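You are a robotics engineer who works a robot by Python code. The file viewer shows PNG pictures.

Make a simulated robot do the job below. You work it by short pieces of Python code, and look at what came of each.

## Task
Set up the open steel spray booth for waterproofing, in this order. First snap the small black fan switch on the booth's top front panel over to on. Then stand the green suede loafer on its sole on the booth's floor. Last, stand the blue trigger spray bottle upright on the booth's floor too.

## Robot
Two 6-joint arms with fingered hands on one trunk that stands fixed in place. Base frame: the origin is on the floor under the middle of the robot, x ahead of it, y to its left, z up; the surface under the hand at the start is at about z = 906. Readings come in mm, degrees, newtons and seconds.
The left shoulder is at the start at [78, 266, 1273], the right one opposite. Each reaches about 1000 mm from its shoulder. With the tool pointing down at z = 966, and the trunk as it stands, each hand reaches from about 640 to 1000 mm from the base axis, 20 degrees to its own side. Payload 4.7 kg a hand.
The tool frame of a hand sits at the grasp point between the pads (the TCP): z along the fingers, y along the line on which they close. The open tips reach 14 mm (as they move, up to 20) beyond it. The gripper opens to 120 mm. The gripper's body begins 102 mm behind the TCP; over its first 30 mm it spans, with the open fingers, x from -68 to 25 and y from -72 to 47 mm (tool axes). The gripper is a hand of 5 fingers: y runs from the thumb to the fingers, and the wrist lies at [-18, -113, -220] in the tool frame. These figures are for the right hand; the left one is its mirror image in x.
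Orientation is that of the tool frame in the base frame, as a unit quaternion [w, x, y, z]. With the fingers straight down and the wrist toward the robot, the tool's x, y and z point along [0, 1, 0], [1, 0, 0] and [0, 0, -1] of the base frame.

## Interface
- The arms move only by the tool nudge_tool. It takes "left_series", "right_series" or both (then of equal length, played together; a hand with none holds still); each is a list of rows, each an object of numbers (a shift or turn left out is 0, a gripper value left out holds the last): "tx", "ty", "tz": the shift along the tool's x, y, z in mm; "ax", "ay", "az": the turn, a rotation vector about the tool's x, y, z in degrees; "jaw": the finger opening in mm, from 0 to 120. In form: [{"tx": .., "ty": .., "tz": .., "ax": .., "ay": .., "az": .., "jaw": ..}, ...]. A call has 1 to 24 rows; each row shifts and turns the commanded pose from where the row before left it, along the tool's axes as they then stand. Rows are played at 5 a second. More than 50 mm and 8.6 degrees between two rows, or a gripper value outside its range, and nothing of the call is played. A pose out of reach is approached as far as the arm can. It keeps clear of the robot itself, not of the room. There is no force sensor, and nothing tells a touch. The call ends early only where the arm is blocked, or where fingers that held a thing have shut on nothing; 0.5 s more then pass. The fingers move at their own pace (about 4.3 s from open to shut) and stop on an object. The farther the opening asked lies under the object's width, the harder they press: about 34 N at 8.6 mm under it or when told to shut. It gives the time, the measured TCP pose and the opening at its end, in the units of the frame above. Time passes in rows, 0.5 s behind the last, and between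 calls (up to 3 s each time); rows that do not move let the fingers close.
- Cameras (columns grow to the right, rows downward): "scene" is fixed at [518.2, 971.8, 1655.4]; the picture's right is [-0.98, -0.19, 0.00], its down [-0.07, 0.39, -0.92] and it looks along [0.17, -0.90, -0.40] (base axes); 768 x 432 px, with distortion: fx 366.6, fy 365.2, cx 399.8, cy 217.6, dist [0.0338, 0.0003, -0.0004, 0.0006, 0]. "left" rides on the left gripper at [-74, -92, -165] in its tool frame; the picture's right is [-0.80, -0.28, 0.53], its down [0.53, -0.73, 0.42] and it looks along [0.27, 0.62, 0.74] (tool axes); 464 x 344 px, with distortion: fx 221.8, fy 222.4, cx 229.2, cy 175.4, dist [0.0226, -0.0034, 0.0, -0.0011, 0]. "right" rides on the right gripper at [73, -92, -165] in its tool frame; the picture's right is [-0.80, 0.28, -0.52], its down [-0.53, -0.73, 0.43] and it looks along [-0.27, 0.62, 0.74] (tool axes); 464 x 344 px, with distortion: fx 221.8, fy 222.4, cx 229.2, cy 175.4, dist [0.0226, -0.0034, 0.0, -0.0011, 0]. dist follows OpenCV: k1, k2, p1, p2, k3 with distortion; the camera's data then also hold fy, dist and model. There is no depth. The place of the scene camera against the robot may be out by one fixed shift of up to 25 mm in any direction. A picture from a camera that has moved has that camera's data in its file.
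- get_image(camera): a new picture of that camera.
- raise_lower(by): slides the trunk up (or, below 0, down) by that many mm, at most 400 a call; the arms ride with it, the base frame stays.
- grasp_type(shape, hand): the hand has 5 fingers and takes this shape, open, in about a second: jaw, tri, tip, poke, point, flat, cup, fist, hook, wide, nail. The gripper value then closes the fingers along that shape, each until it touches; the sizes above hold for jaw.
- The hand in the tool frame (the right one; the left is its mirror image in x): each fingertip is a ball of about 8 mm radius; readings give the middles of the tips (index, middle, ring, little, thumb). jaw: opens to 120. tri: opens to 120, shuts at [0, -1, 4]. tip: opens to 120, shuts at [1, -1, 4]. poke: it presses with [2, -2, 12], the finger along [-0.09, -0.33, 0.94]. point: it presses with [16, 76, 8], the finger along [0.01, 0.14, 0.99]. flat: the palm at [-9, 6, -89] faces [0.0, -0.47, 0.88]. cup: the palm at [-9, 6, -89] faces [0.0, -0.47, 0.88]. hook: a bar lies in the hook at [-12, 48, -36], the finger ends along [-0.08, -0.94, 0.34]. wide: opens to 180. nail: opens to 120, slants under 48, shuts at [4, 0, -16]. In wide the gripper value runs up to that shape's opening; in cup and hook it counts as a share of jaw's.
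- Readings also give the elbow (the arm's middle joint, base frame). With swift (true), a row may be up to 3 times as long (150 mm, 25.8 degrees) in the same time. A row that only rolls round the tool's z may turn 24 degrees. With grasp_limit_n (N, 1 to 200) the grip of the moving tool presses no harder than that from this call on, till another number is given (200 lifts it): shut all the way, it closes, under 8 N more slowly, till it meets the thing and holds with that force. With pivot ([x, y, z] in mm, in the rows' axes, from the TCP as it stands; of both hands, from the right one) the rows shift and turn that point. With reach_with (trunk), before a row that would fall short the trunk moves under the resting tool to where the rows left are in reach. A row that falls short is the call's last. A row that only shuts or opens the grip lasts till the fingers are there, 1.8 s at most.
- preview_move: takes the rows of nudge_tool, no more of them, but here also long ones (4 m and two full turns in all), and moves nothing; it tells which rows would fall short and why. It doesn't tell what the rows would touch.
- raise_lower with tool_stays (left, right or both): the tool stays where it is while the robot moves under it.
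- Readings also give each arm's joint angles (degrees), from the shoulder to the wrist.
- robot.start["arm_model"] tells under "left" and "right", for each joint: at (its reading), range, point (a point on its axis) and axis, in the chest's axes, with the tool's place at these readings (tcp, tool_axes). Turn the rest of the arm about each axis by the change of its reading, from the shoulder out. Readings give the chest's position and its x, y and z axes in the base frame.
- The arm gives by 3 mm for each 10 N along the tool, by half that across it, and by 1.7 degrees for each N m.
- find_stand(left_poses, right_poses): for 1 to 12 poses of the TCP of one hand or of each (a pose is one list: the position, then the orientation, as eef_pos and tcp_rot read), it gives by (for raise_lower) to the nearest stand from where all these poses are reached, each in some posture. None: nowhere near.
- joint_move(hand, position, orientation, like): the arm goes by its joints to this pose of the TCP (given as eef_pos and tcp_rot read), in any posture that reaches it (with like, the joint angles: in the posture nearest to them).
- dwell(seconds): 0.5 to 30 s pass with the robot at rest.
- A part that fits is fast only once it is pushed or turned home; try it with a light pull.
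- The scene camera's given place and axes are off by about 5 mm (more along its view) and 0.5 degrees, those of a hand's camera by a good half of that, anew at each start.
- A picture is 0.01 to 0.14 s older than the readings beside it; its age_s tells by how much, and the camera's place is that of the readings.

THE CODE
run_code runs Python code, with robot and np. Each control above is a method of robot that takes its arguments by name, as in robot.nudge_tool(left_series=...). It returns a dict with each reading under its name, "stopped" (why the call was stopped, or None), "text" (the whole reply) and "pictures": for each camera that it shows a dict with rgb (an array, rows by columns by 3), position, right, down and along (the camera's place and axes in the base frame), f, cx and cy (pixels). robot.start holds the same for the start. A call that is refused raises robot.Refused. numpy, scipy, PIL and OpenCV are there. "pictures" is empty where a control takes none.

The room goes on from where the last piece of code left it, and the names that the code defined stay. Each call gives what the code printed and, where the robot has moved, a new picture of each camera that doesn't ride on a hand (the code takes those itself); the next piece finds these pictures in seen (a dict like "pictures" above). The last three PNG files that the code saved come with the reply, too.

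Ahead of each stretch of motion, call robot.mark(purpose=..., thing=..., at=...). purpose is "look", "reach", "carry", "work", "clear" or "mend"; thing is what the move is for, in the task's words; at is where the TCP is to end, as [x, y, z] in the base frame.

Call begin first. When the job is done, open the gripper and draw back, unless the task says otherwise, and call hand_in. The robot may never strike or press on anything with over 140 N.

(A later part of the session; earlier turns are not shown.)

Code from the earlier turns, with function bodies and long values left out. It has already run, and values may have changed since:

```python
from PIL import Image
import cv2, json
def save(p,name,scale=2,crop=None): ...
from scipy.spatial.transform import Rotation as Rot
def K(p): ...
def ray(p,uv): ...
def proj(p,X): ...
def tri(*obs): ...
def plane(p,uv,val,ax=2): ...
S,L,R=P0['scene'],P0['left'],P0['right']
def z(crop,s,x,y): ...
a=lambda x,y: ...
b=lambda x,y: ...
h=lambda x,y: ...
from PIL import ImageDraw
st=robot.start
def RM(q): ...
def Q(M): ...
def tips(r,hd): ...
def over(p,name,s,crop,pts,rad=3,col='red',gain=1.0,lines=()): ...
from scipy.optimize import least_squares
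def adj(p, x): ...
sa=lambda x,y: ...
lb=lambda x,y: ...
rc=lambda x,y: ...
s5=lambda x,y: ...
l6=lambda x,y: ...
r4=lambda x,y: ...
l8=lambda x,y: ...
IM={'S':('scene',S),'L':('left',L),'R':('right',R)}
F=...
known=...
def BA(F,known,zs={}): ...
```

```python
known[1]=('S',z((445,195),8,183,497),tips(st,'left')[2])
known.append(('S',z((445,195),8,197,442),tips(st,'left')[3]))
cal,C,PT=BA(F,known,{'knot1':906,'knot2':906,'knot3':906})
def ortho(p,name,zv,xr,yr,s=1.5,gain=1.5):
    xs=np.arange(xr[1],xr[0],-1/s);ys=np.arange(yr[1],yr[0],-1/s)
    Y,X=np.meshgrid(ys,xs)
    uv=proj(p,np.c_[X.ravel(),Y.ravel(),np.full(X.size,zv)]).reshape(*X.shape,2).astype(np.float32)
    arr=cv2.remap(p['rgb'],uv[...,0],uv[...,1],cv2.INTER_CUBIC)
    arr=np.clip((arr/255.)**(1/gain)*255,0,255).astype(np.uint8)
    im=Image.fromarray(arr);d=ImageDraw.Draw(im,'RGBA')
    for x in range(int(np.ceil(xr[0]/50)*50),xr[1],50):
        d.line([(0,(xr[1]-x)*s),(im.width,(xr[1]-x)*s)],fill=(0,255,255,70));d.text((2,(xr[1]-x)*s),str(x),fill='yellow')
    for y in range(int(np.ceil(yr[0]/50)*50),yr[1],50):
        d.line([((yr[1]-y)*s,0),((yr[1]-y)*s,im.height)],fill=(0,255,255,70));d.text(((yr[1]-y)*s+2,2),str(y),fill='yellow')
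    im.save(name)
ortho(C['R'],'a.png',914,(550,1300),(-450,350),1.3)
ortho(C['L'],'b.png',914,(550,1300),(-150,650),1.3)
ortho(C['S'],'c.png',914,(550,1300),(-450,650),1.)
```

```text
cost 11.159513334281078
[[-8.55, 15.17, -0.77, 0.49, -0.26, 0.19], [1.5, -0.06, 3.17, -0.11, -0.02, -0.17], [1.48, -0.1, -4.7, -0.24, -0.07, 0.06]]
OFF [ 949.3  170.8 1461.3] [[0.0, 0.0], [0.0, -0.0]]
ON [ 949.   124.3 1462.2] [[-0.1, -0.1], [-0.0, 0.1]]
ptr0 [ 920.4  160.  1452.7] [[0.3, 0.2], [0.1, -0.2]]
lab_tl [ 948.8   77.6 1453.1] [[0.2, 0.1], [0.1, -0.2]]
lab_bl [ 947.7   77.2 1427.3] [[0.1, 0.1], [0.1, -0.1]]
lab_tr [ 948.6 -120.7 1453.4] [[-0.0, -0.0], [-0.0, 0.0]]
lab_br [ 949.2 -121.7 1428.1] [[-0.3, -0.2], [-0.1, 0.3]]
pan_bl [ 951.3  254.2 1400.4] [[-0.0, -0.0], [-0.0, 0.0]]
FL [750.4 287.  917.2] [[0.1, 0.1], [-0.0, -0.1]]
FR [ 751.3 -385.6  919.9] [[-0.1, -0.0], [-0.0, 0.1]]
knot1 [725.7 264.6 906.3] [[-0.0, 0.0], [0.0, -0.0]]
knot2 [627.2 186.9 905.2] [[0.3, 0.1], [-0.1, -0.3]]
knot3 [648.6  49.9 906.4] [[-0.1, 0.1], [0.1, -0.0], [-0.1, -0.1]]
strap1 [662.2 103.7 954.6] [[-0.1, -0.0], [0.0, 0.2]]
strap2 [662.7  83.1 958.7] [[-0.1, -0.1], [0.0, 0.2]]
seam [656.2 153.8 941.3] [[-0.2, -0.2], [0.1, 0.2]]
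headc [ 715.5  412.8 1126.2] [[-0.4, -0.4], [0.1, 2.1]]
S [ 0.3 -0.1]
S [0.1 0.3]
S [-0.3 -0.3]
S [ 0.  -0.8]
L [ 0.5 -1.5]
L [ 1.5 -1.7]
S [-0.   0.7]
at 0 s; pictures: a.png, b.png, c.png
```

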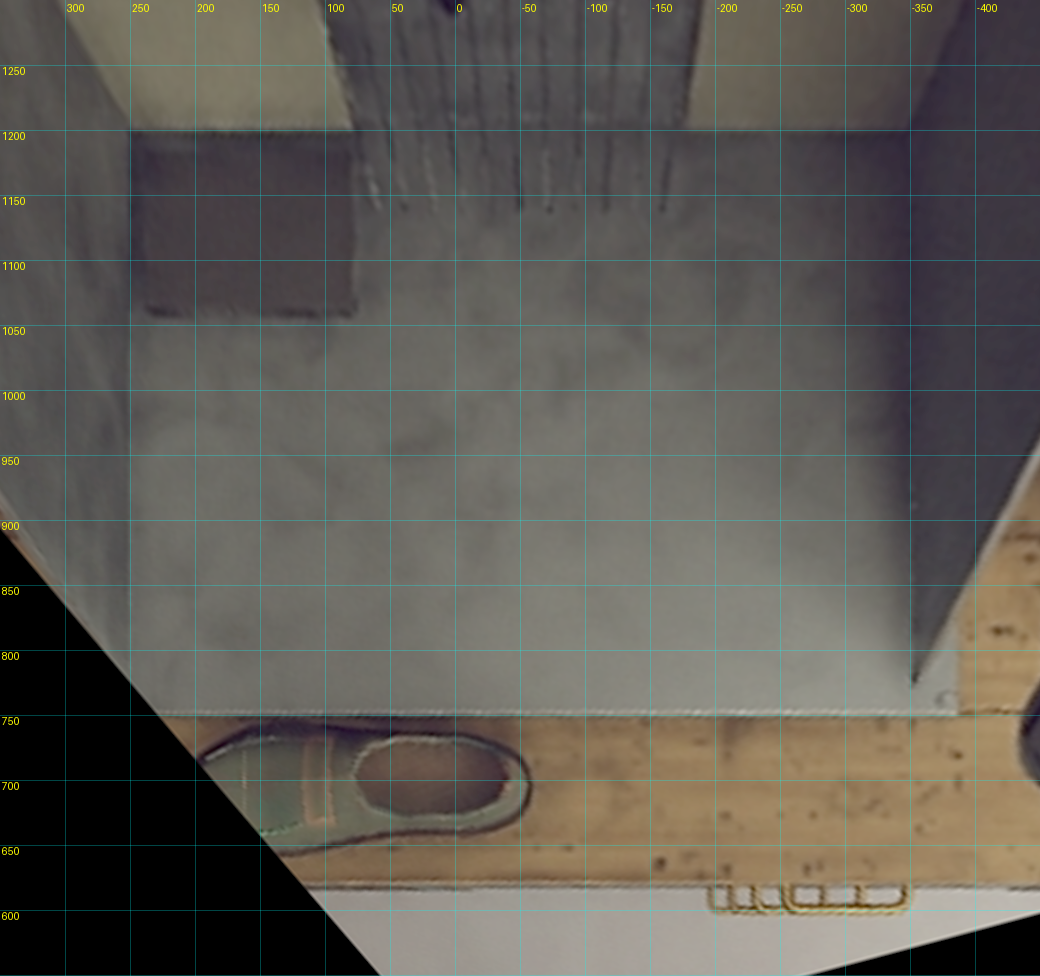

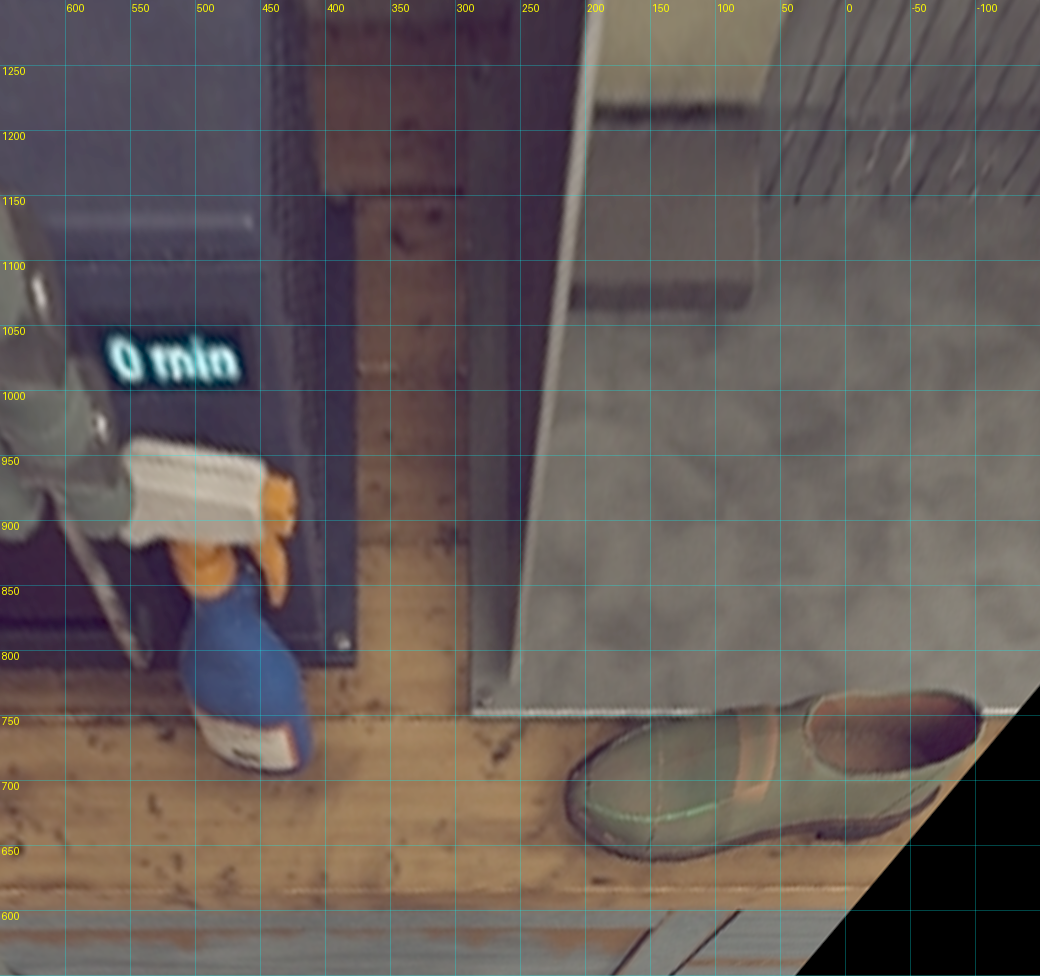

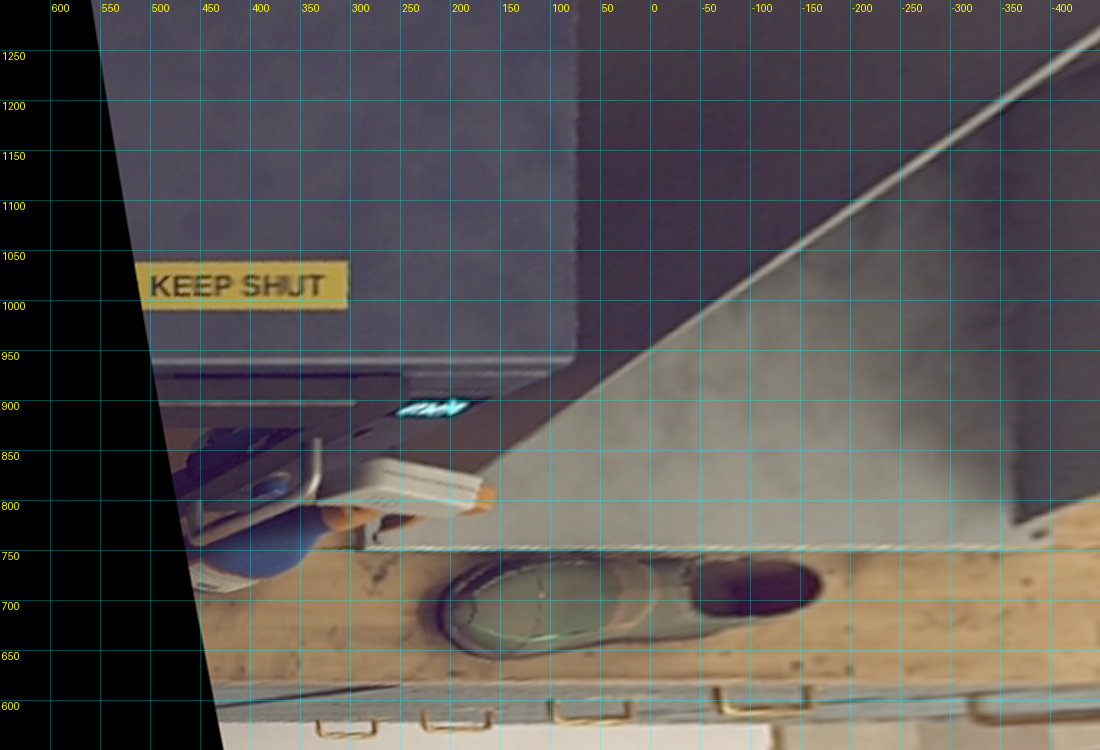

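```python
def knob_lines(cy,cz,ang,xf=920,xb=938,Lh=21,T=4.5,Rd=16,xd=(934,940)):
    u=np.array([0,-np.sin(np.radians(ang)),np.cos(np.radians(ang))]);v=np.cross([1,0,0],u)
    c=np.array([0,cy,cz]);ex=np.array([1.,0,0])
    cs=[c+sa_*Lh*u+sb*T*v for sa_,sb in[(1,1),(1,-1),(-1,-1),(-1,1),(1,1)]]
    ls=[[p+ex*xf for p in cs],[p+ex*xb for p in cs]]+[[p+ex*xf,p+ex*xb] for p in cs[:4]]
    for x in xd: ls.append([c+ex*x+Rd*(np.cos(t)*u+np.sin(t)*v) for t in np.linspace(0,2*np.pi,30)])
    return ls
ls=knob_lines(147.5,1438.5,-45)
over(C['S'],'a.png',24,(285,135,320,170),[],gain=2.2,lines=ls)
over(C['R'],'b.png',20,(52,42,97,87),[],gain=2.2,lines=ls)
over(C['R'],'c.png',20,(52,42,97,87),[],gain=2.6)
```

```text
at 0 s; pictures: a.png, b.png, c.png
```

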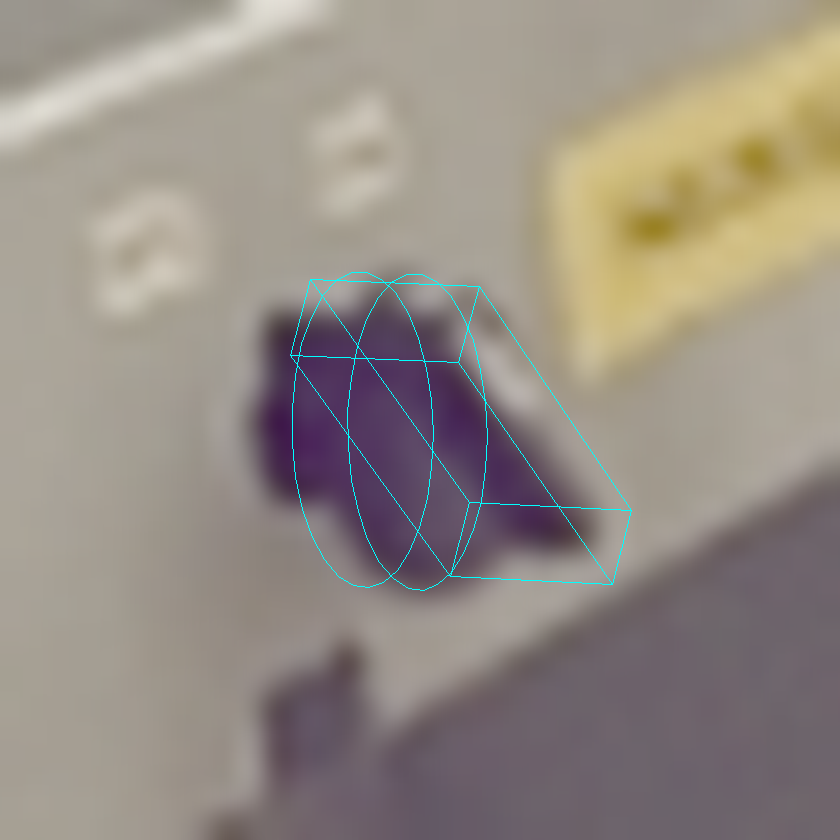

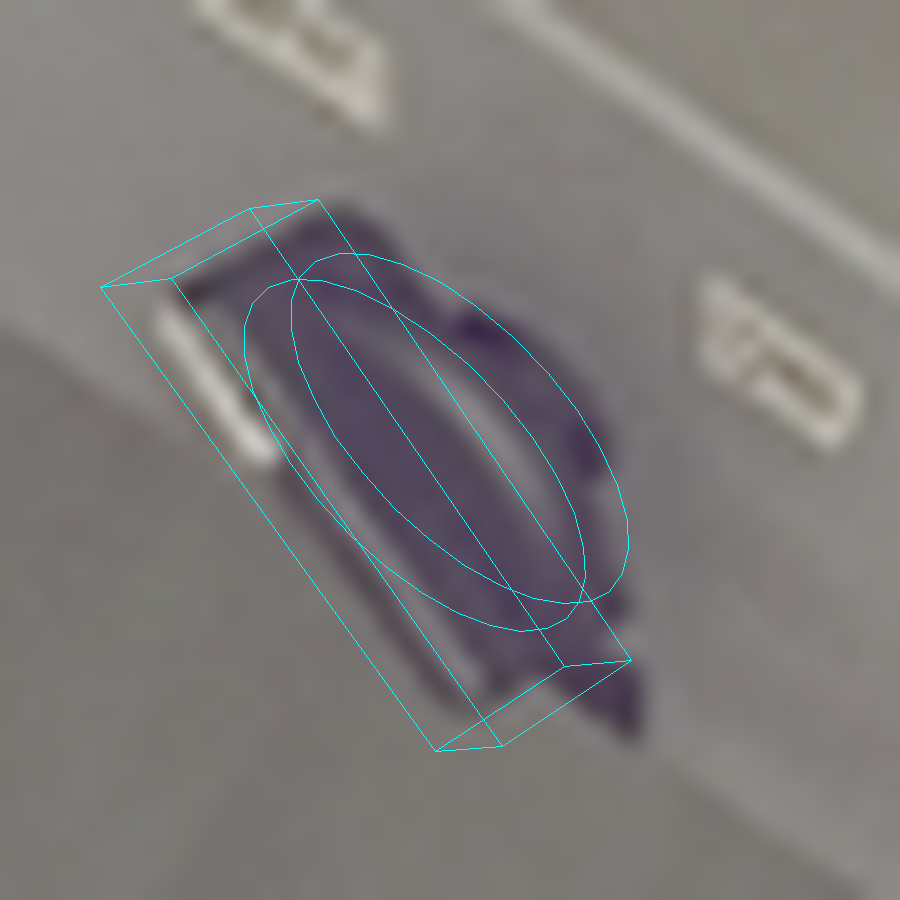

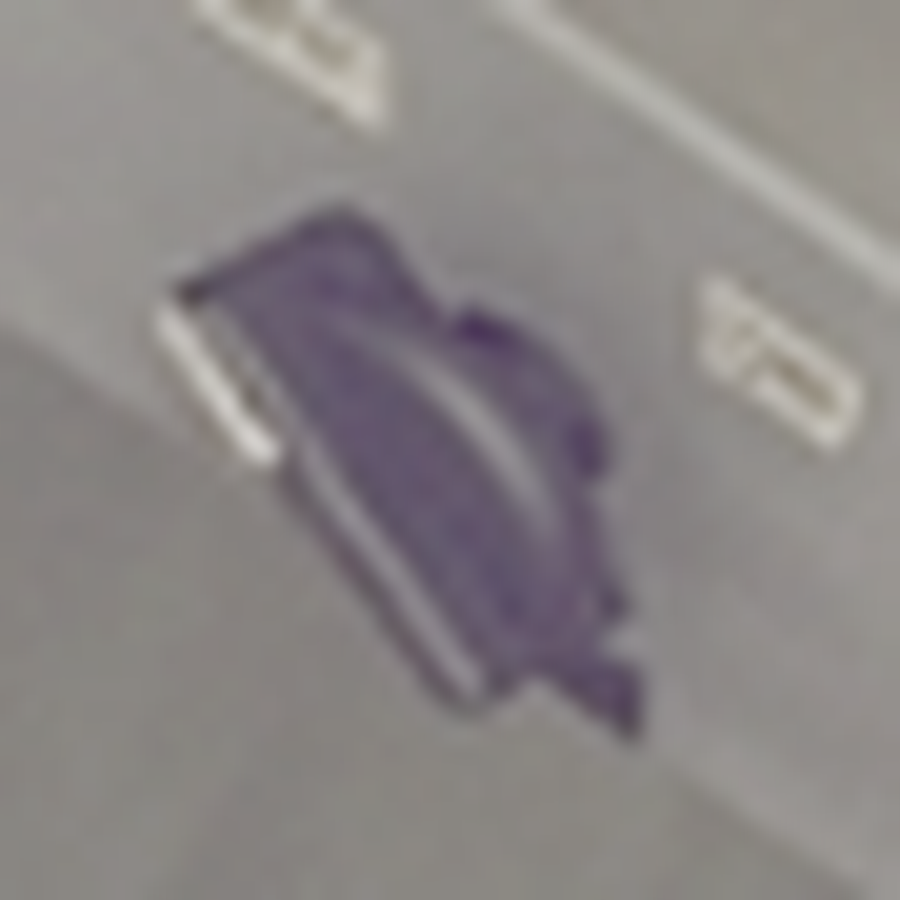

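```python
AM=st['arm_model'];JI=[0,1,3,4,5,6]
cur=dict(st)
def chest(r): return np.array(r['chest position']),np.array(r['chest axes']).T
def fk(hd,q,r=None,dz=0,full=False):
    m=AM[hd];Rm=np.eye(3);t=np.zeros(3);pts=[]
    for k,j in enumerate(JI):
        ax=np.array(m['axis'][j]);ax=ax/np.linalg.norm(ax);p=np.array(m['point'][j])
        pts.append(Rm@p+t)
        Rj=cv2.Rodrigues(ax*np.radians(q[k]-m['at'][j]))[0]
        t=t+Rm@(p-Rj@p);Rm=Rm@Rj
    cp,cR=chest(r or cur);cp=cp+[0,0,dz]
    P=cR@(Rm@np.array(m['tcp'])+t)+cp;M=cR@Rm@np.array(m['tool_axes']).T
    if full: return P,M,np.array(pts)@cR.T+cp
    return P,M
def q6(r,hd): return np.array(r[hd+'_joint angles'])[JI]
def lims(hd): return np.array(AM[hd]['range'])[JI].T
def ik(hd,P,M,q0,dz=0):
    lo,hi=lims(hd)
    def f(q):
        p,m=fk(hd,q,dz=dz);return np.r_[p-P,300*cv2.Rodrigues(m@M.T)[0].ravel()]
    s=least_squares(f,np.clip(q0,lo+.1,hi-.1),bounds=(lo,hi),max_nfev=60)
    return s.x,np.linalg.norm(s.fun)
def ikall(hd,P,M,dz=0,n=14):
    lo,hi=lims(hd);rg=np.random.default_rng(0);out=[]
    for i in range(n):
        q,e=ik(hd,np.array(P,float),M,lo+(hi-lo)*rg.random(6),dz)
        if e<1 and not any(np.abs(q-o).max()<3 for o in out): out.append(q)
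    return out
for hd in['left','right']:
    print(fk(hd,q6(st,hd),full=True),st[hd+'_eef_pos'])
def frame(zv,yv):
    zv=np.array(zv,float);zv/=np.linalg.norm(zv);yv=np.array(yv,float);yv-=zv*(yv@zv);yv/=np.linalg.norm(yv)
    return np.c_[np.cross(yv,zv),yv,zv]
def Mk(ang): # tool y at clock angle ang (0 up, + clockwise seen from robot)
    return frame([1,0,0],[0,-np.sin(np.radians(ang)),np.cos(np.radians(ang))])
for hd in['left','right']:
    for ang in[-135,-90,-45,0,45,90,135]:
        print(hd,ang,[q.round().tolist() for q in ikall(hd,[930,147,1439],Mk(ang))])
```

```text
(array([ 444.5,  406.9, 1351.4]), array([[ 0.,  1.,  0.],
       [ 1., -0.,  0.],
       [ 0.,  0., -1.]]), array([[  70.3,  191.6, 1271.7],
       [  78.3,  266.7, 1273.2],
       [  34.3,  564.4, 1577.7],
       [ 137.4,  531.3, 1592.5],
       [ 330.6,  424.6, 1571.5],
       [ 363.8,  424.6, 1527.6]])) [450.1, 408.9, 1348.3]
(array([ 686.3, -164.5, 1657.8]), array([[ 0.,  1.,  0.],
       [ 1., -0., -0.],
       [-0.,  0., -1.]]), array([[  70.3, -191. , 1271.8],
       [  87.2, -255.7, 1307. ],
       [ 387. , -220.8, 1610.9],
       [ 465.5, -212.6, 1686.3],
       [ 572.6, -182.2, 1878. ],
       [ 605.8, -182.2, 1834.1]])) [692.0, -160.9, 1656.4]
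left -135 [[87.0, 5.0, 60.0, 153.0, 93.0, -17.0], [87.0, 5.0, 60.0, -27.0, -93.0, 163.0]]
left -90 [[78.0, -0.0, 65.0, 125.0, 76.0, -49.0], [78.0, -0.0, 65.0, -55.0, -76.0, 131.0]]
left -45 [[68.0, 1.0, 73.0, -68.0, -48.0, 101.0], [68.0, 1.0, 73.0, 112.0, 48.0, -79.0]]
left 0 [[63.0, 8.0, 78.0, -47.0, -19.0, 51.0], [63.0, 8.0, 78.0, 133.0, 19.0, -129.0]]
left 45 [[65.0, 18.0, 79.0, -139.0, 26.0, 119.0], [65.0, 18.0, 79.0, 41.0, -26.0, -61.0]]
left 90 [[73.0, 22.0, 75.0, -130.0, 56.0, 80.0], [73.0, 22.0, 75.0, 50.0, -56.0, -100.0]]
left 135 [[83.0, 20.0, 68.0, -145.0, 82.0, 50.0], [83.0, 20.0, 67.0, 35.0, -82.0, -130.0]]
right -135 [[103.0, -3.0, 32.0, -164.0, 61.0, 60.0], [103.0, -3.0, 32.0, 16.0, -61.0, -120.0]]
right -90 [[87.0, -4.0, 53.0, -158.0, 43.0, 89.0], [87.0, -4.0, 53.0, 22.0, -43.0, -91.0]]
right -45 [[79.0, -9.0, 55.0, -11.0, -14.0, -30.0]]
right 0 [[84.0, -14.0, 40.0, -107.0, -34.0, 100.0], [84.0, -14.0, 40.0, 73.0, 34.0, -80.0]]
right 45 []
right 90 []
right 135 []
at 0 s; pictures: none, as the robot has not moved
```

```python
def Md(tilt=0,yaw=0):
    M=frame([np.sin(np.radians(tilt)),0,-np.cos(np.radians(tilt))],[1,0,0.001])
    return Rot.from_euler('z',yaw,degrees=True).as_matrix()@M
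for hd in['left','right']:
  for nm,P,M in[('shoe',[695,60,940],Md()),('shoe up',[695,60,1050],Md()),('shoe place',[910,-120,950],Md()),('shoe place yaw',[900,-110,950],Md(0,-20)),('bottle',[730,450,1112],Md(0,-10)),('bot pass',[690,260,1160],Md(0,-10)),('bottle place',[890,135,1122],Md(0,-10))]:
    print(hd,nm,[q.round().tolist() for q in ikall(hd,P,M,n=8)])
over(C['S'],'a.png',9,(295,300,385,432),[],gain=1.8)
over(C['L'],'b.png',11,(200,120,295,205),[],gain=1.8)
```

```text
left shoe [[38.0, -14.0, 99.0, -18.0, -98.0, 8.0]]
left shoe up [[49.0, -11.0, 102.0, -15.0, -113.0, 10.0]]
left shoe place []
left shoe place yaw []
left bottle [[46.0, 47.0, 90.0, 50.0, -97.0, 5.0]]
left bot pass []
left bottle place [[73.0, 11.0, 56.0, 14.0, -88.0, 6.0]]
right shoe []
right shoe up [[54.0, -23.0, 90.0, 154.0, 105.0, -166.0], [54.0, -23.0, 90.0, -26.0, -105.0, 14.0]]
right shoe place [[65.0, 4.0, 43.0, 2.0, -69.0, 16.0]]
right shoe place yaw [[66.0, 0.0, 42.0, -12.0, -75.0, 38.0]]
right bottle []
right bot pass []
right bottle place []
at 0 s; pictures: a.png, b.png
```

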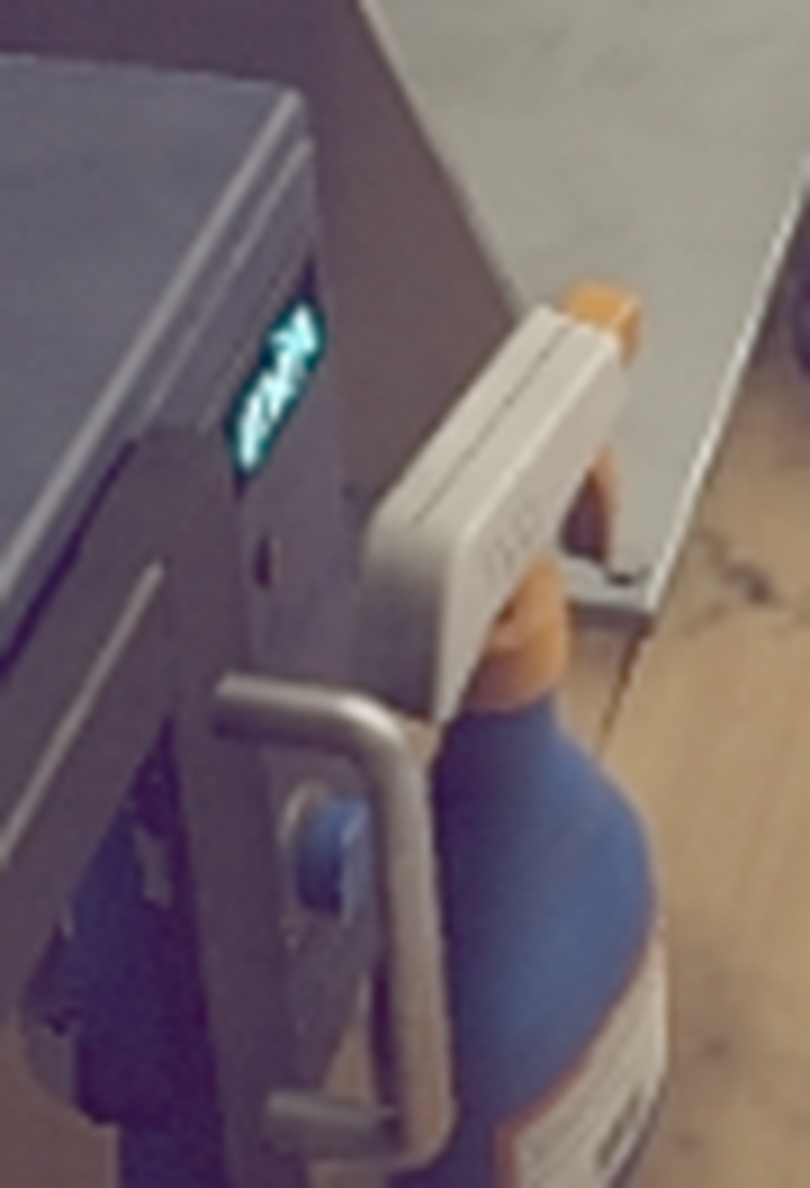

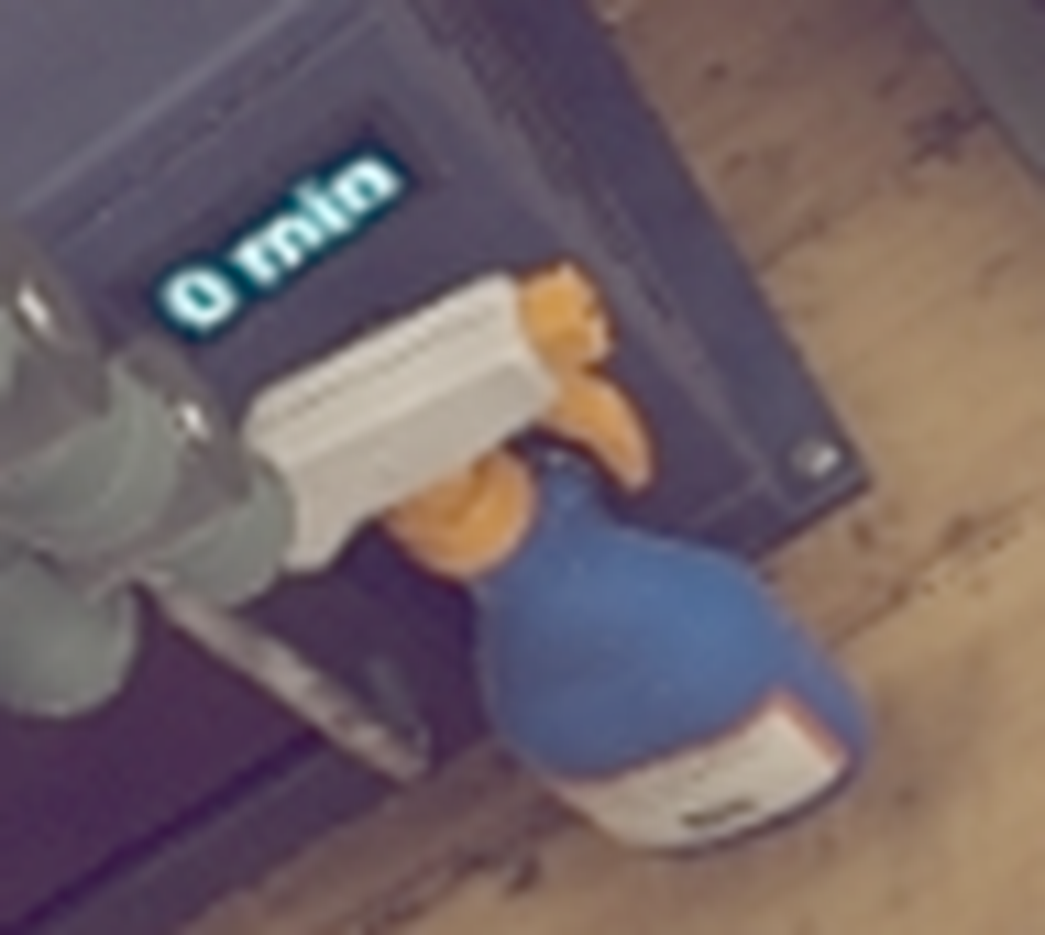

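```python
s9=lambda x,y:z((295,300),9,x,y); l11=lambda x,y:z((200,120),11,x,y)
for nm,u,v in[('seam front',(578,320),(512,302)),('seam rear',(415,522),(262,425)),('head far front',(543,305),(503,274)),('head near front',(616,340),(522,340)),('tail near bottom',(440,722),(300,570)),('nozzle top near',(638,298),(590,305)),
 ('display',(275,388),(282,240)),('cab corner',(292,92),(372,5)),('handle bottom',(425,1150),(412,768)),('label tl',(505,1132),(555,780)),('label tr',(657,905),(785,692)),('collar',(512,660),(470,520)),('button',(350,855),(562,480))]:
    print(nm,tri((C['S'],s9(*u)),(C['L'],l11(*v))))
ortho(C['L'],'a.png',1128,(640,840),(360,560),4)
ortho(C['S'],'b.png',1128,(640,840),(360,560),4)
for nm,u,v,w in[('throat',(630,336),(470,300),(378,560)),('heel top',(652,230),(826,128),(800,670))]:
    print(nm,tri((C['S'],s5(*u)),(C['L'],l6(*v)),(C['R'],rc(*w))))
```

```text
seam front (array([ 725.9,  408.1, 1127.3]), [1.0, 1.0])
seam rear (array([ 741.3,  472.6, 1125.4]), [0.2, 0.2])
head far front (array([ 734.1,  406.8, 1128.5]), [0.3, 0.3])
head near front (array([ 716.5,  410.3, 1125.1]), [1.3, 1.3])
tail near bottom (array([ 731.7,  489.8, 1088.6]), [0.7, 0.7])
nozzle top near (array([ 715.9,  394. , 1123.3]), [1.0, 1.0])
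display (array([ 780.9,  448.9, 1133. ]), [0.6, 0.6])
cab corner (array([ 792. ,  398. , 1168.4]), [4.3, 4.3])
handle bottom (array([732.7, 514.3, 994. ]), [0.3, 0.3])
label tl (array([725.1, 486.7, 965.2]), [1.1, 1.1])
label tr (array([710.1, 420.3, 963. ]), [0.6, 0.6])
collar (array([ 730.4,  451.9, 1068.8]), [0.7, 0.7])
button (array([779.9, 443.6, 995.8]), [5.2, 5.2])
throat (array([690.9,  64.9, 993.1]), [4.9, 11.3, 9.3])
heel top (array([694.3, -48.6, 990.6]), [1.7, 5.0, 4.0])
at 0 s; pictures: a.png, b.png
```

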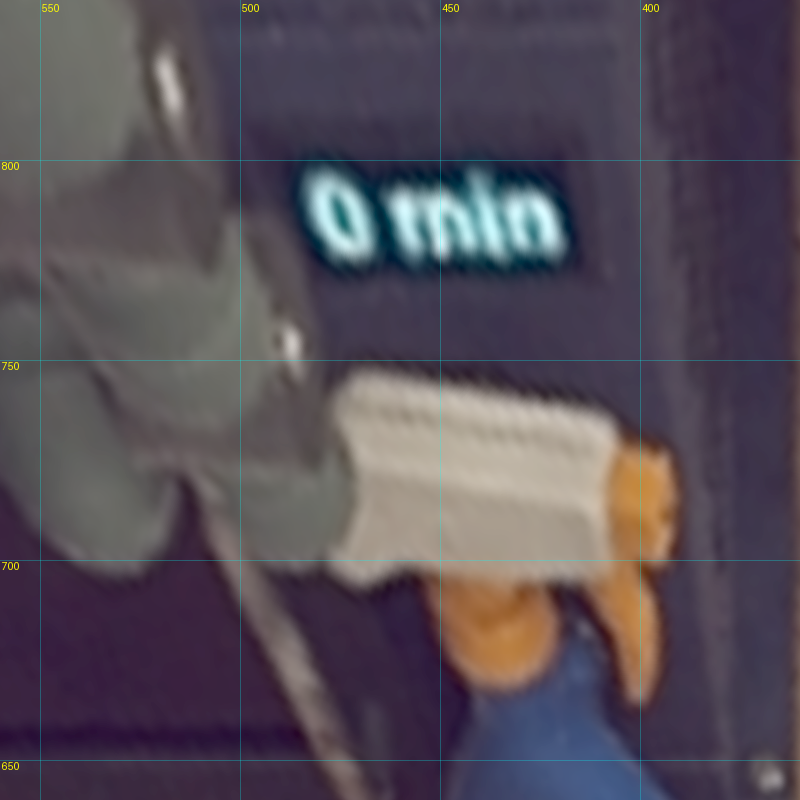

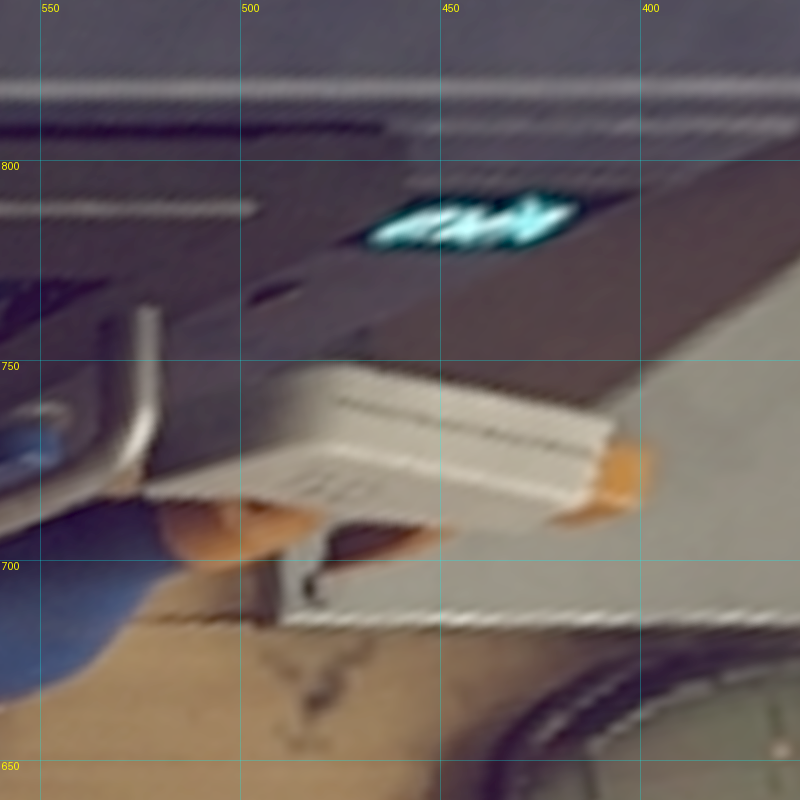

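```python
from scipy.spatial.transform import Slerp,RotationSpline
from scipy.interpolate import PchipInterpolator,CubicSpline
def pose(r,hd): return np.array(r[hd+'_eef_pos'],float),RM(r[hd+'_tcp_rot'])
CMD={hd:pose(st,hd) for hd in['left','right']}
def path(hd,wps,n=None,vmax=42,wmax=7.5,ease=True,start=None):
    W=[start or CMD[hd]]+[(np.array(p,float),m) for p,m in wps]
    Ps=np.array([w[0] for w in W]);Rs=Rot.from_matrix([w[1] for w in W])
    d=np.maximum(np.linalg.norm(np.diff(Ps,axis=0),axis=1)/vmax,np.degrees((Rs[:-1].inv()*Rs[1:]).magnitude())/wmax)+1e-6
    s=np.r_[0,np.cumsum(d)]
    fp=PchipInterpolator(s,Ps);fr=Slerp(s,Rs)
    ss=np.linspace(0,s[-1],400);pp=fp(ss);rr=fr(ss)
    dd=np.maximum(np.linalg.norm(np.diff(pp,axis=0),axis=1)/vmax,np.degrees((rr[:-1].inv()*rr[1:]).magnitude())/wmax)+1e-9
    u=np.r_[0,np.cumsum(dd)]
    def wts(n):
        w=np.ones(n)
        if ease: w=np.minimum(1,np.minimum(np.arange(1,n+1),np.arange(n,0,-1))/3)
        return w
    if n is None:
        n=1
        while wts(n).sum()<u[-1]: n+=1
    t=np.cumsum(wts(n));t=np.clip(np.interp(t/t[-1]*u[-1],u,ss),0,s[-1])
    return [(fp(x),fr(x).as_matrix()) for x in t]
def rows(hd,ps,jaw=None,start=None):
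    P,M=start or CMD[hd];out=[]
    for i,(p,m) in enumerate(ps):
        t=M.T@(p-P);w=np.degrees(Rot.from_matrix(M.T@m).as_rotvec())
        r=dict(zip(['tx','ty','tz','ax','ay','az'],[round(float(x),3) for x in np.r_[t,w]]))
        j=jaw[i] if isinstance(jaw,(list,np.ndarray)) else jaw
        if j is not None: r['jaw']=float(j)
        out.append(r);P,M=p,m
    return out
def sim(hd,ps,q=None,dz=0,every=1):
    q=q6(cur,hd) if q is None else q
    for i,(p,m) in enumerate(ps):
        q,e=ik(hd,p,m,q,dz);pts=fk(hd,q,dz=dz,full=True)[2]
        if i%every==0 or i==len(ps)-1 or e>1: print(i,p.round(),q.round(),round(e,1),'elb',pts[2].round(),'wr',pts[4].round())
    return q
def show(r):
    global cur
    cur=r
    print('t',r['time_s'],'stopped',r['stopped'],'chest',r['chest position'])
    for hd in['left','right']:
        p,m=pose(r,hd)
        print(hd,p,'err',p-CMD[hd][0],np.degrees(Rot.from_matrix(m@CMD[hd][1].T).as_rotvec()),'gap',r[hd+'_finger_gap'],r[hd+'_joint angles'],r[hd+'_fingertips'])
def go(left=None,right=None,jl=None,jr=None,**kw):
    A={}
    if left is not None: A['left_series']=rows('left',left,jl)
    if right is not None: A['right_series']=rows('right',right,jr)
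    r=robot.nudge_tool(**A,**kw)
    for hd,ps in[('left',left),('right',right)]:
        if ps is not None: CMD[hd]=ps[-1]
    show(r)
    if r['stopped']: print(r['text'])
    return r
def pic(c):
    p=robot.get_image(camera=c)['pictures'][c];q=adj(p,cal[c]);q['raw']=p;return q
KN=np.array([935,147,1439.5])
M45=Mk(45)
pre=KN+[-65,0,0]-M45[:,0]*2
p1=path('left',[(pre,M45)])
print(len(p1));sim('left',p1)
print(robot.preview_move(left_series=rows('left',p1,56))['text'])
for y in[20,35,50]:
    print(y,robot.find_stand(right_poses=[[697,y,945]+Q(Md()),[697,y,1020]+Q(Md()),[910,-160,955]+Q(Md())])['text'])
```

```text
16
0 [ 460.  403. 1350.] [ 18. 139. 124. 119. -47.  36.] 0.0 elb [  39.  547. 1594.] wr [ 340.  420. 1567.]
1 [ 480.  390. 1355.] [ 15. 144. 124. 117. -39.  36.] 0.0 elb [  43.  520. 1616.] wr [ 345.  405. 1563.]
2 [ 510.  371. 1361.] [ 12. 147. 126. 109. -29.  41.] 8.0 elb [  50.  499. 1631.] wr [ 349.  392. 1552.]
3 [ 540.  352. 1368.] [ 10. 147. 128.  92. -22.  54.] 24.1 elb [  57.  499. 1631.] wr [ 350.  389. 1536.]
4 [ 570.  334. 1374.] [  8. 147. 129.  63. -17.  78.] 40.6 elb [  67.  499. 1632.] wr [ 355.  389. 1519.]
5 [ 600.  315. 1380.] [  5. 147. 130.  27. -17. 108.] 57.9 elb [  80.  499. 1632.] wr [ 361.  392. 1501.]
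6 [ 630.  296. 1387.] [  2. 147. 130.  -1. -21. 130.] 76.6 elb [  95.  499. 1631.] wr [ 370.  397. 1485.]
7 [ 660.  277. 1393.] [ -2. 147. 129. -19. -27. 142.] 97.0 elb [ 110.  500. 1629.] wr [ 379.  404. 1469.]
8 [ 690.  258. 1400.] [ -5. 147. 128. -31. -34. 148.] 119.3 elb [ 124.  501. 1626.] wr [ 390.  412. 1456.]
9 [ 720.  240. 1406.] [ -8. 147. 127. -40. -39. 151.] 143.8 elb [ 137.  502. 1623.] wr [ 401.  421. 1445.]
10 [ 750.  221. 1412.] [-11. 147. 125. -48. -45. 152.] 170.5 elb [ 148.  503. 1620.] wr [ 411.  431. 1437.]
11 [ 780.  202. 1419.] [-13. 147. 123. -54. -49. 152.] 199.3 elb [ 157.  504. 1617.] wr [ 420.  440. 1432.]
12 [ 810.  183. 1425.] [-15. 147. 121. -59. -53. 151.] 230.0 elb [ 165.  504. 1614.] wr [ 428.  449. 1428.]
13 [ 840.  164. 1432.] [-16. 147. 119. -63. -56. 150.] 262.3 elb [ 170.  505. 1612.] wr [ 435.  457. 1426.]
14 [ 860.  152. 1436.] [-17. 147. 118. -66. -58. 149.] 284.7 elb [ 173.  506. 1611.] wr [ 440.  461. 1425.]
15 [ 870.  146. 1438.] [-17. 147. 118. -67. -59. 148.] 296.2 elb [ 175.  506. 1610.] wr [ 442.  464. 1425.]
left hand would fall short: row 3, 4, 5, 6, 7, 8, 9, 10, 11, 12, 13, 14, 15 (row 3: joint 2 at its end (1 is at the shoulder); short by 18.0 mm and 3.0 degrees; another posture of the arm reaches the last pose; with reach_with the robot looks for a place from which the rows are in reach)
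left fingertips at the last pose, as now bent (base frame): [[871.0, 92.0, 1482.0], [872.0, 106.0, 1496.0], [867.0, 119.0, 1511.0], [845.0, 133.0, 1523.0], [870.0, 194.0, 1391.0]]
20 by: None
35 by: None
50 by: None
at 0 s; pictures: scene
```

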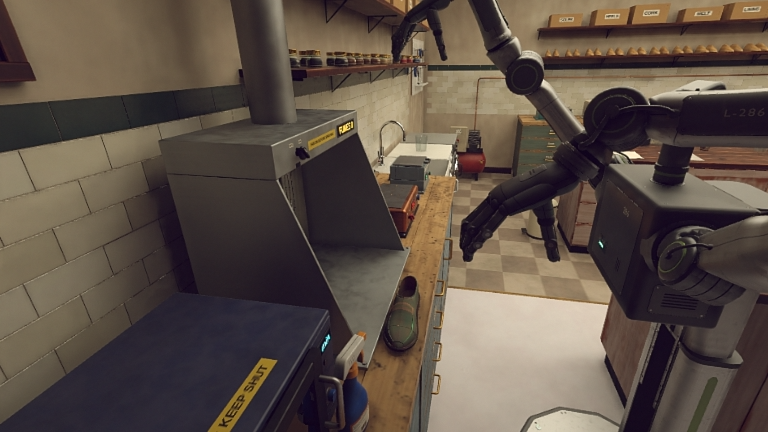

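```python
def fs(hd,*ps):
    return robot.find_stand(**{hd+'_poses':[[float(x) for x in p]+Q(m) for p,m in ps]})['text']
for hd,P,t,yw in[('right',[697,20,945],0,0),('right',[697,-20,945],0,0),('right',[697,20,945],15,0),('right',[697,40,945],0,30),('right',[697,20,1000],0,0),('right',[910,-160,955],0,0),
  ('left',[697,50,945],0,0),('left',[697,50,945],10,0),('left',[697,70,945],0,0),('left',[697,90,945],0,0),('left',[697,70,1020],0,0),('left',[880,-20,955],0,0),('left',[880,-20,955],0,-20),('left',[880,-20,955],15,-20),('left',[880,40,955],0,0),('left',[950,40,955],15,0),('left',[880,-80,955],15,-45),('left',[880,-60,955],20,-80)]:
    print(hd,P,t,yw,fs(hd,(P,Md(t,yw))),[q.round().tolist() for q in ikall(hd,P,Md(t,yw),n=4)])
for a_ in[45,90,135]: print(fs('left',(KN,Mk(a_))))
```

```text
right [697, 20, 945] 0 0 by: None [[41.0, -23.0, 91.0, 154.0, 94.0, -169.0]]
right [697, -20, 945] 0 0 by: None [[40.0, -19.0, 95.0, 158.0, 96.0, -171.0]]
right [697, 20, 945] 15 0 by: None []
right [697, 40, 945] 0 30 by: -100.0 []
right [697, 20, 1000] 0 0 by: None [[46.0, -21.0, 94.0, 155.0, 101.0, -169.0]]
right [910, -160, 955] 0 0 by: -100.0 []
left [697, 50, 945] 0 0 by: -100.0 [[39.0, -15.0, 98.0, 161.0, 98.0, -172.0]]
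left [697, 50, 945] 10 0 by: -200.0 []
left [697, 70, 945] 0 0 by: -100.0 [[38.0, -13.0, 99.0, 163.0, 99.0, -172.0]]
left [697, 90, 945] 0 0 by: 0.0 []
left [697, 70, 1020] 0 0 by: 0.0 []
left [880, -20, 955] 0 0 by: None []
left [880, -20, 955] 0 -20 by: None []
left [880, -20, 955] 15 -20 by: -100.0 []
left [880, 40, 955] 0 0 by: None []
left [950, 40, 955] 15 0 by: None []
left [880, -80, 955] 15 -45 by: None [[65.0, -3.0, 40.0, -148.0, 54.0, 150.0]]
left [880, -60, 955] 20 -80 by: None []
by: 100.0
by: 100.0
by: 100.0
at 0 s; pictures: scene
```

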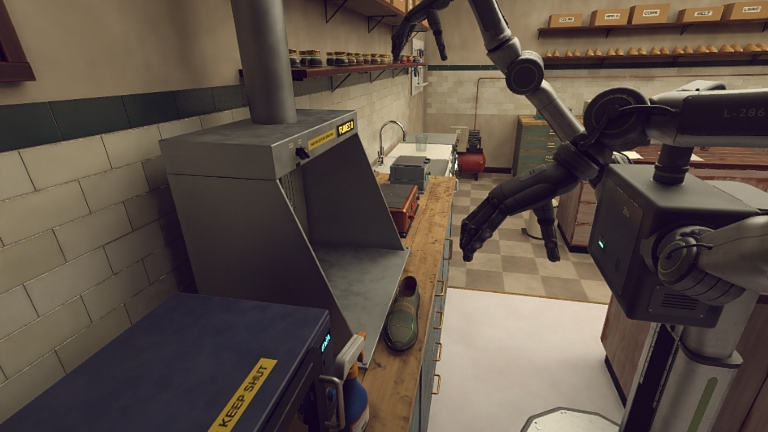

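```python
def jpath(hd,qa,qb,n,Pend,Mend,ease=True,start=None):
    w=np.minimum(1,np.minimum(np.arange(1,n+1),np.arange(n,0,-1))/3) if ease else np.ones(n)
    t=np.cumsum(w)/w.sum()
    P0_,M0_=start or CMD[hd]
    pa,ma=fk(hd,qa);pb,mb=fk(hd,qb)
    out=[]
    for x in t:
        p,m=fk(hd,qa+(qb-qa)*x)
        out.append((p+(1-x)*(P0_-pa)+x*(Pend-pb),Rot.from_matrix(m).as_matrix()))
    out[-1]=(np.array(Pend,float),Mend)
    return out
def pv(hd,ps,jaw=None):
    print(robot.preview_move(**{hd+'_series':rows(hd,ps,jaw)})['text'].split('\n')[0])
qk,e=ik('left',pre,M45,np.array([65,18,79,41,-26,-61.]));print(qk,e)
pj=jpath('left',q6(cur,'left'),qk,12,pre,M45,ease=False)
sim('left',pj)
turn=[(KN-Mk(a_)[:,0]*2,Mk(a_)) for a_ in(45,90,135)]
pv('left',pj+turn)
back=[(np.array([800,147,1430.]),Mk(130)),(np.array([697,70,1100.]),Md(20)),(np.array([697,60,945.]),Md()),(np.array([720,60,1000.]),Md())]
pv('left',pj+turn+back)
for P,yw in[([880,-20,955],0),([860,-60,955],0),([880,-20,955],-20)]:
    pv('left',pj+turn+back+[(np.array(P,float),Md(0,yw))])
for y in[-20,10,35]:
  for yw in [0,10]:
    print(y,yw,end=' ')
    pv('right',[(np.array([760,-160,1500.]),Md(45)),(np.array([720,-100,1200.]),Md(30)),(np.array([697,y,1030.]),Md(5,yw)),(np.array([697,y,945.]),Md(0,yw)),(np.array([720,y,1000.]),Md(0,yw)),(np.array([910,-160,955.]),Md(0,yw))])
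```

```text
[ 59.9  17.4  93.6  30.7 -33.6 -48.9] 5.279098224095466e-13
0 [ 487.  425. 1360.] [ 23. 127. 121. 112. -50.  29.] 0.0 elb [  53.  608. 1531.] wr [ 345.  461. 1560.]
1 [ 526.  437. 1371.] [ 25. 119. 118. 106. -46.  21.] 0.0 elb [  74.  640. 1483.] wr [ 359.  492. 1546.]
2 [ 567.  446. 1380.] [ 20. 117. 115. 105. -34.  11.] 0.0 elb [  83.  644. 1475.] wr [ 379.  515. 1527.]
3 [ 609.  449. 1387.] [ 35.  95. 113.  89. -48.   8.] 0.0 elb [ 161.  681. 1346.] wr [ 405.  531. 1504.]
4 [ 651.  446. 1393.] [ 38.  86. 111.  82. -45.   1.] 0.0 elb [ 205.  676. 1294.] wr [ 436.  536. 1479.]
5 [ 694.  434. 1398.] [ 41.  76. 108.  75. -43.  -7.] 0.0 elb [ 253.  658. 1246.] wr [ 471.  530. 1454.]
6 [ 735.  414. 1402.] [ 44.  66. 106.  67. -42. -14.] 0.0 elb [ 302.  627. 1203.] wr [ 509.  512. 1429.]
7 [ 775.  383. 1406.] [ 47.  57. 103.  60. -40. -21.] 0.0 elb [ 350.  584. 1167.] wr [ 546.  481. 1408.]
8 [ 810.  340. 1411.] [ 50.  47. 101.  53. -38. -28.] 0.0 elb [ 393.  530. 1140.] wr [ 582.  437. 1391.]
9 [ 839.  286. 1417.] [ 53.  37.  98.  45. -37. -35.] 0.0 elb [ 430.  466. 1120.] wr [ 613.  381. 1378.]
10 [ 860.  221. 1426.] [ 57.  27.  96.  38. -35. -42.] 0.0 elb [ 458.  396. 1109.] wr [ 636.  314. 1372.]
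11 [ 870.  146. 1438.] [ 60.  17.  94.  31. -34. -49.] 0.0 elb [ 475.  320. 1105.] wr [ 650.  238. 1370.]
every row is in reach
left hand would fall short: row 17, 18, 19 (row 17: the arm would meet the robot's body; short by 47.0 mm and 18.0 degrees; another posture of the arm reaches the last pose; with reach_with the robot looks for a place from which the rows are in reach)
left hand would fall short: row 17, 18, 19, 20 (row 17: the arm would meet the robot's body; short by 47.0 mm and 18.0 degrees; another posture of the arm reaches the last pose; with reach_with the robot looks for a place from which the rows are in reach)
left hand would fall short: row 17, 18, 19, 20 (row 17: the arm would meet the robot's body; short by 47.0 mm and 18.0 degrees; another posture of the arm reaches the last pose; with reach_with the robot looks for a place from which the rows are in reach)
left hand would fall short: row 17, 18, 19 (row 17: the arm would meet the robot's body; short by 47.0 mm and 18.0 degrees; another posture of the arm reaches the last pose; with reach_with the robot looks for a place from which the rows are in reach)
-20 0 right hand would fall short: row 1, 2, 3, 4, 5, 6 (row 1: joint 5 at its end (1 is at the shoulder); short by 167.0 mm and 45.0 degrees; another posture of the arm reaches the last pose; with reach_with the robot looks for a place from which the rows are in reach)
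-20 10 right hand would fall short: row 1, 2, 3, 4, 5, 6 (row 1: joint 5 at its end (1 is at the shoulder); short by 167.0 mm and 45.0 degrees; another posture of the arm reaches the last pose; with reach_with the robot looks for a place from which the rows are in reach)
10 0 right hand would fall short: row 1, 2, 3, 4, 5, 6 (row 1: joint 5 at its end (1 is at the shoulder); short by 167.0 mm and 45.0 degrees; another posture of the arm reaches the last pose; with reach_with the robot looks for a place from which the rows are in reach)
10 10 right hand would fall short: row 1, 2, 3, 4, 5, 6 (row 1: joint 5 at its end (1 is at the shoulder); short by 167.0 mm and 45.0 degrees; another posture of the arm reaches the last pose; with reach_with the robot looks for a place from which the rows are in reach)
35 0 right hand would fall short: row 1, 2, 3, 4, 5, 6 (row 1: joint 5 at its end (1 is at the shoulder); short by 167.0 mm and 45.0 degrees; another posture of the arm reaches the last pose; with reach_with the robot looks for a place from which the rows are in reach)
35 10 right hand would fall short: row 1, 2, 3, 4, 5, 6 (row 1: joint 5 at its end (1 is at the shoulder); short by 167.0 mm and 45.0 degrees; another posture of the arm reaches the last pose; with reach_with the robot looks for a place from which the rows are in reach)
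at 0 s; pictures: scene
```

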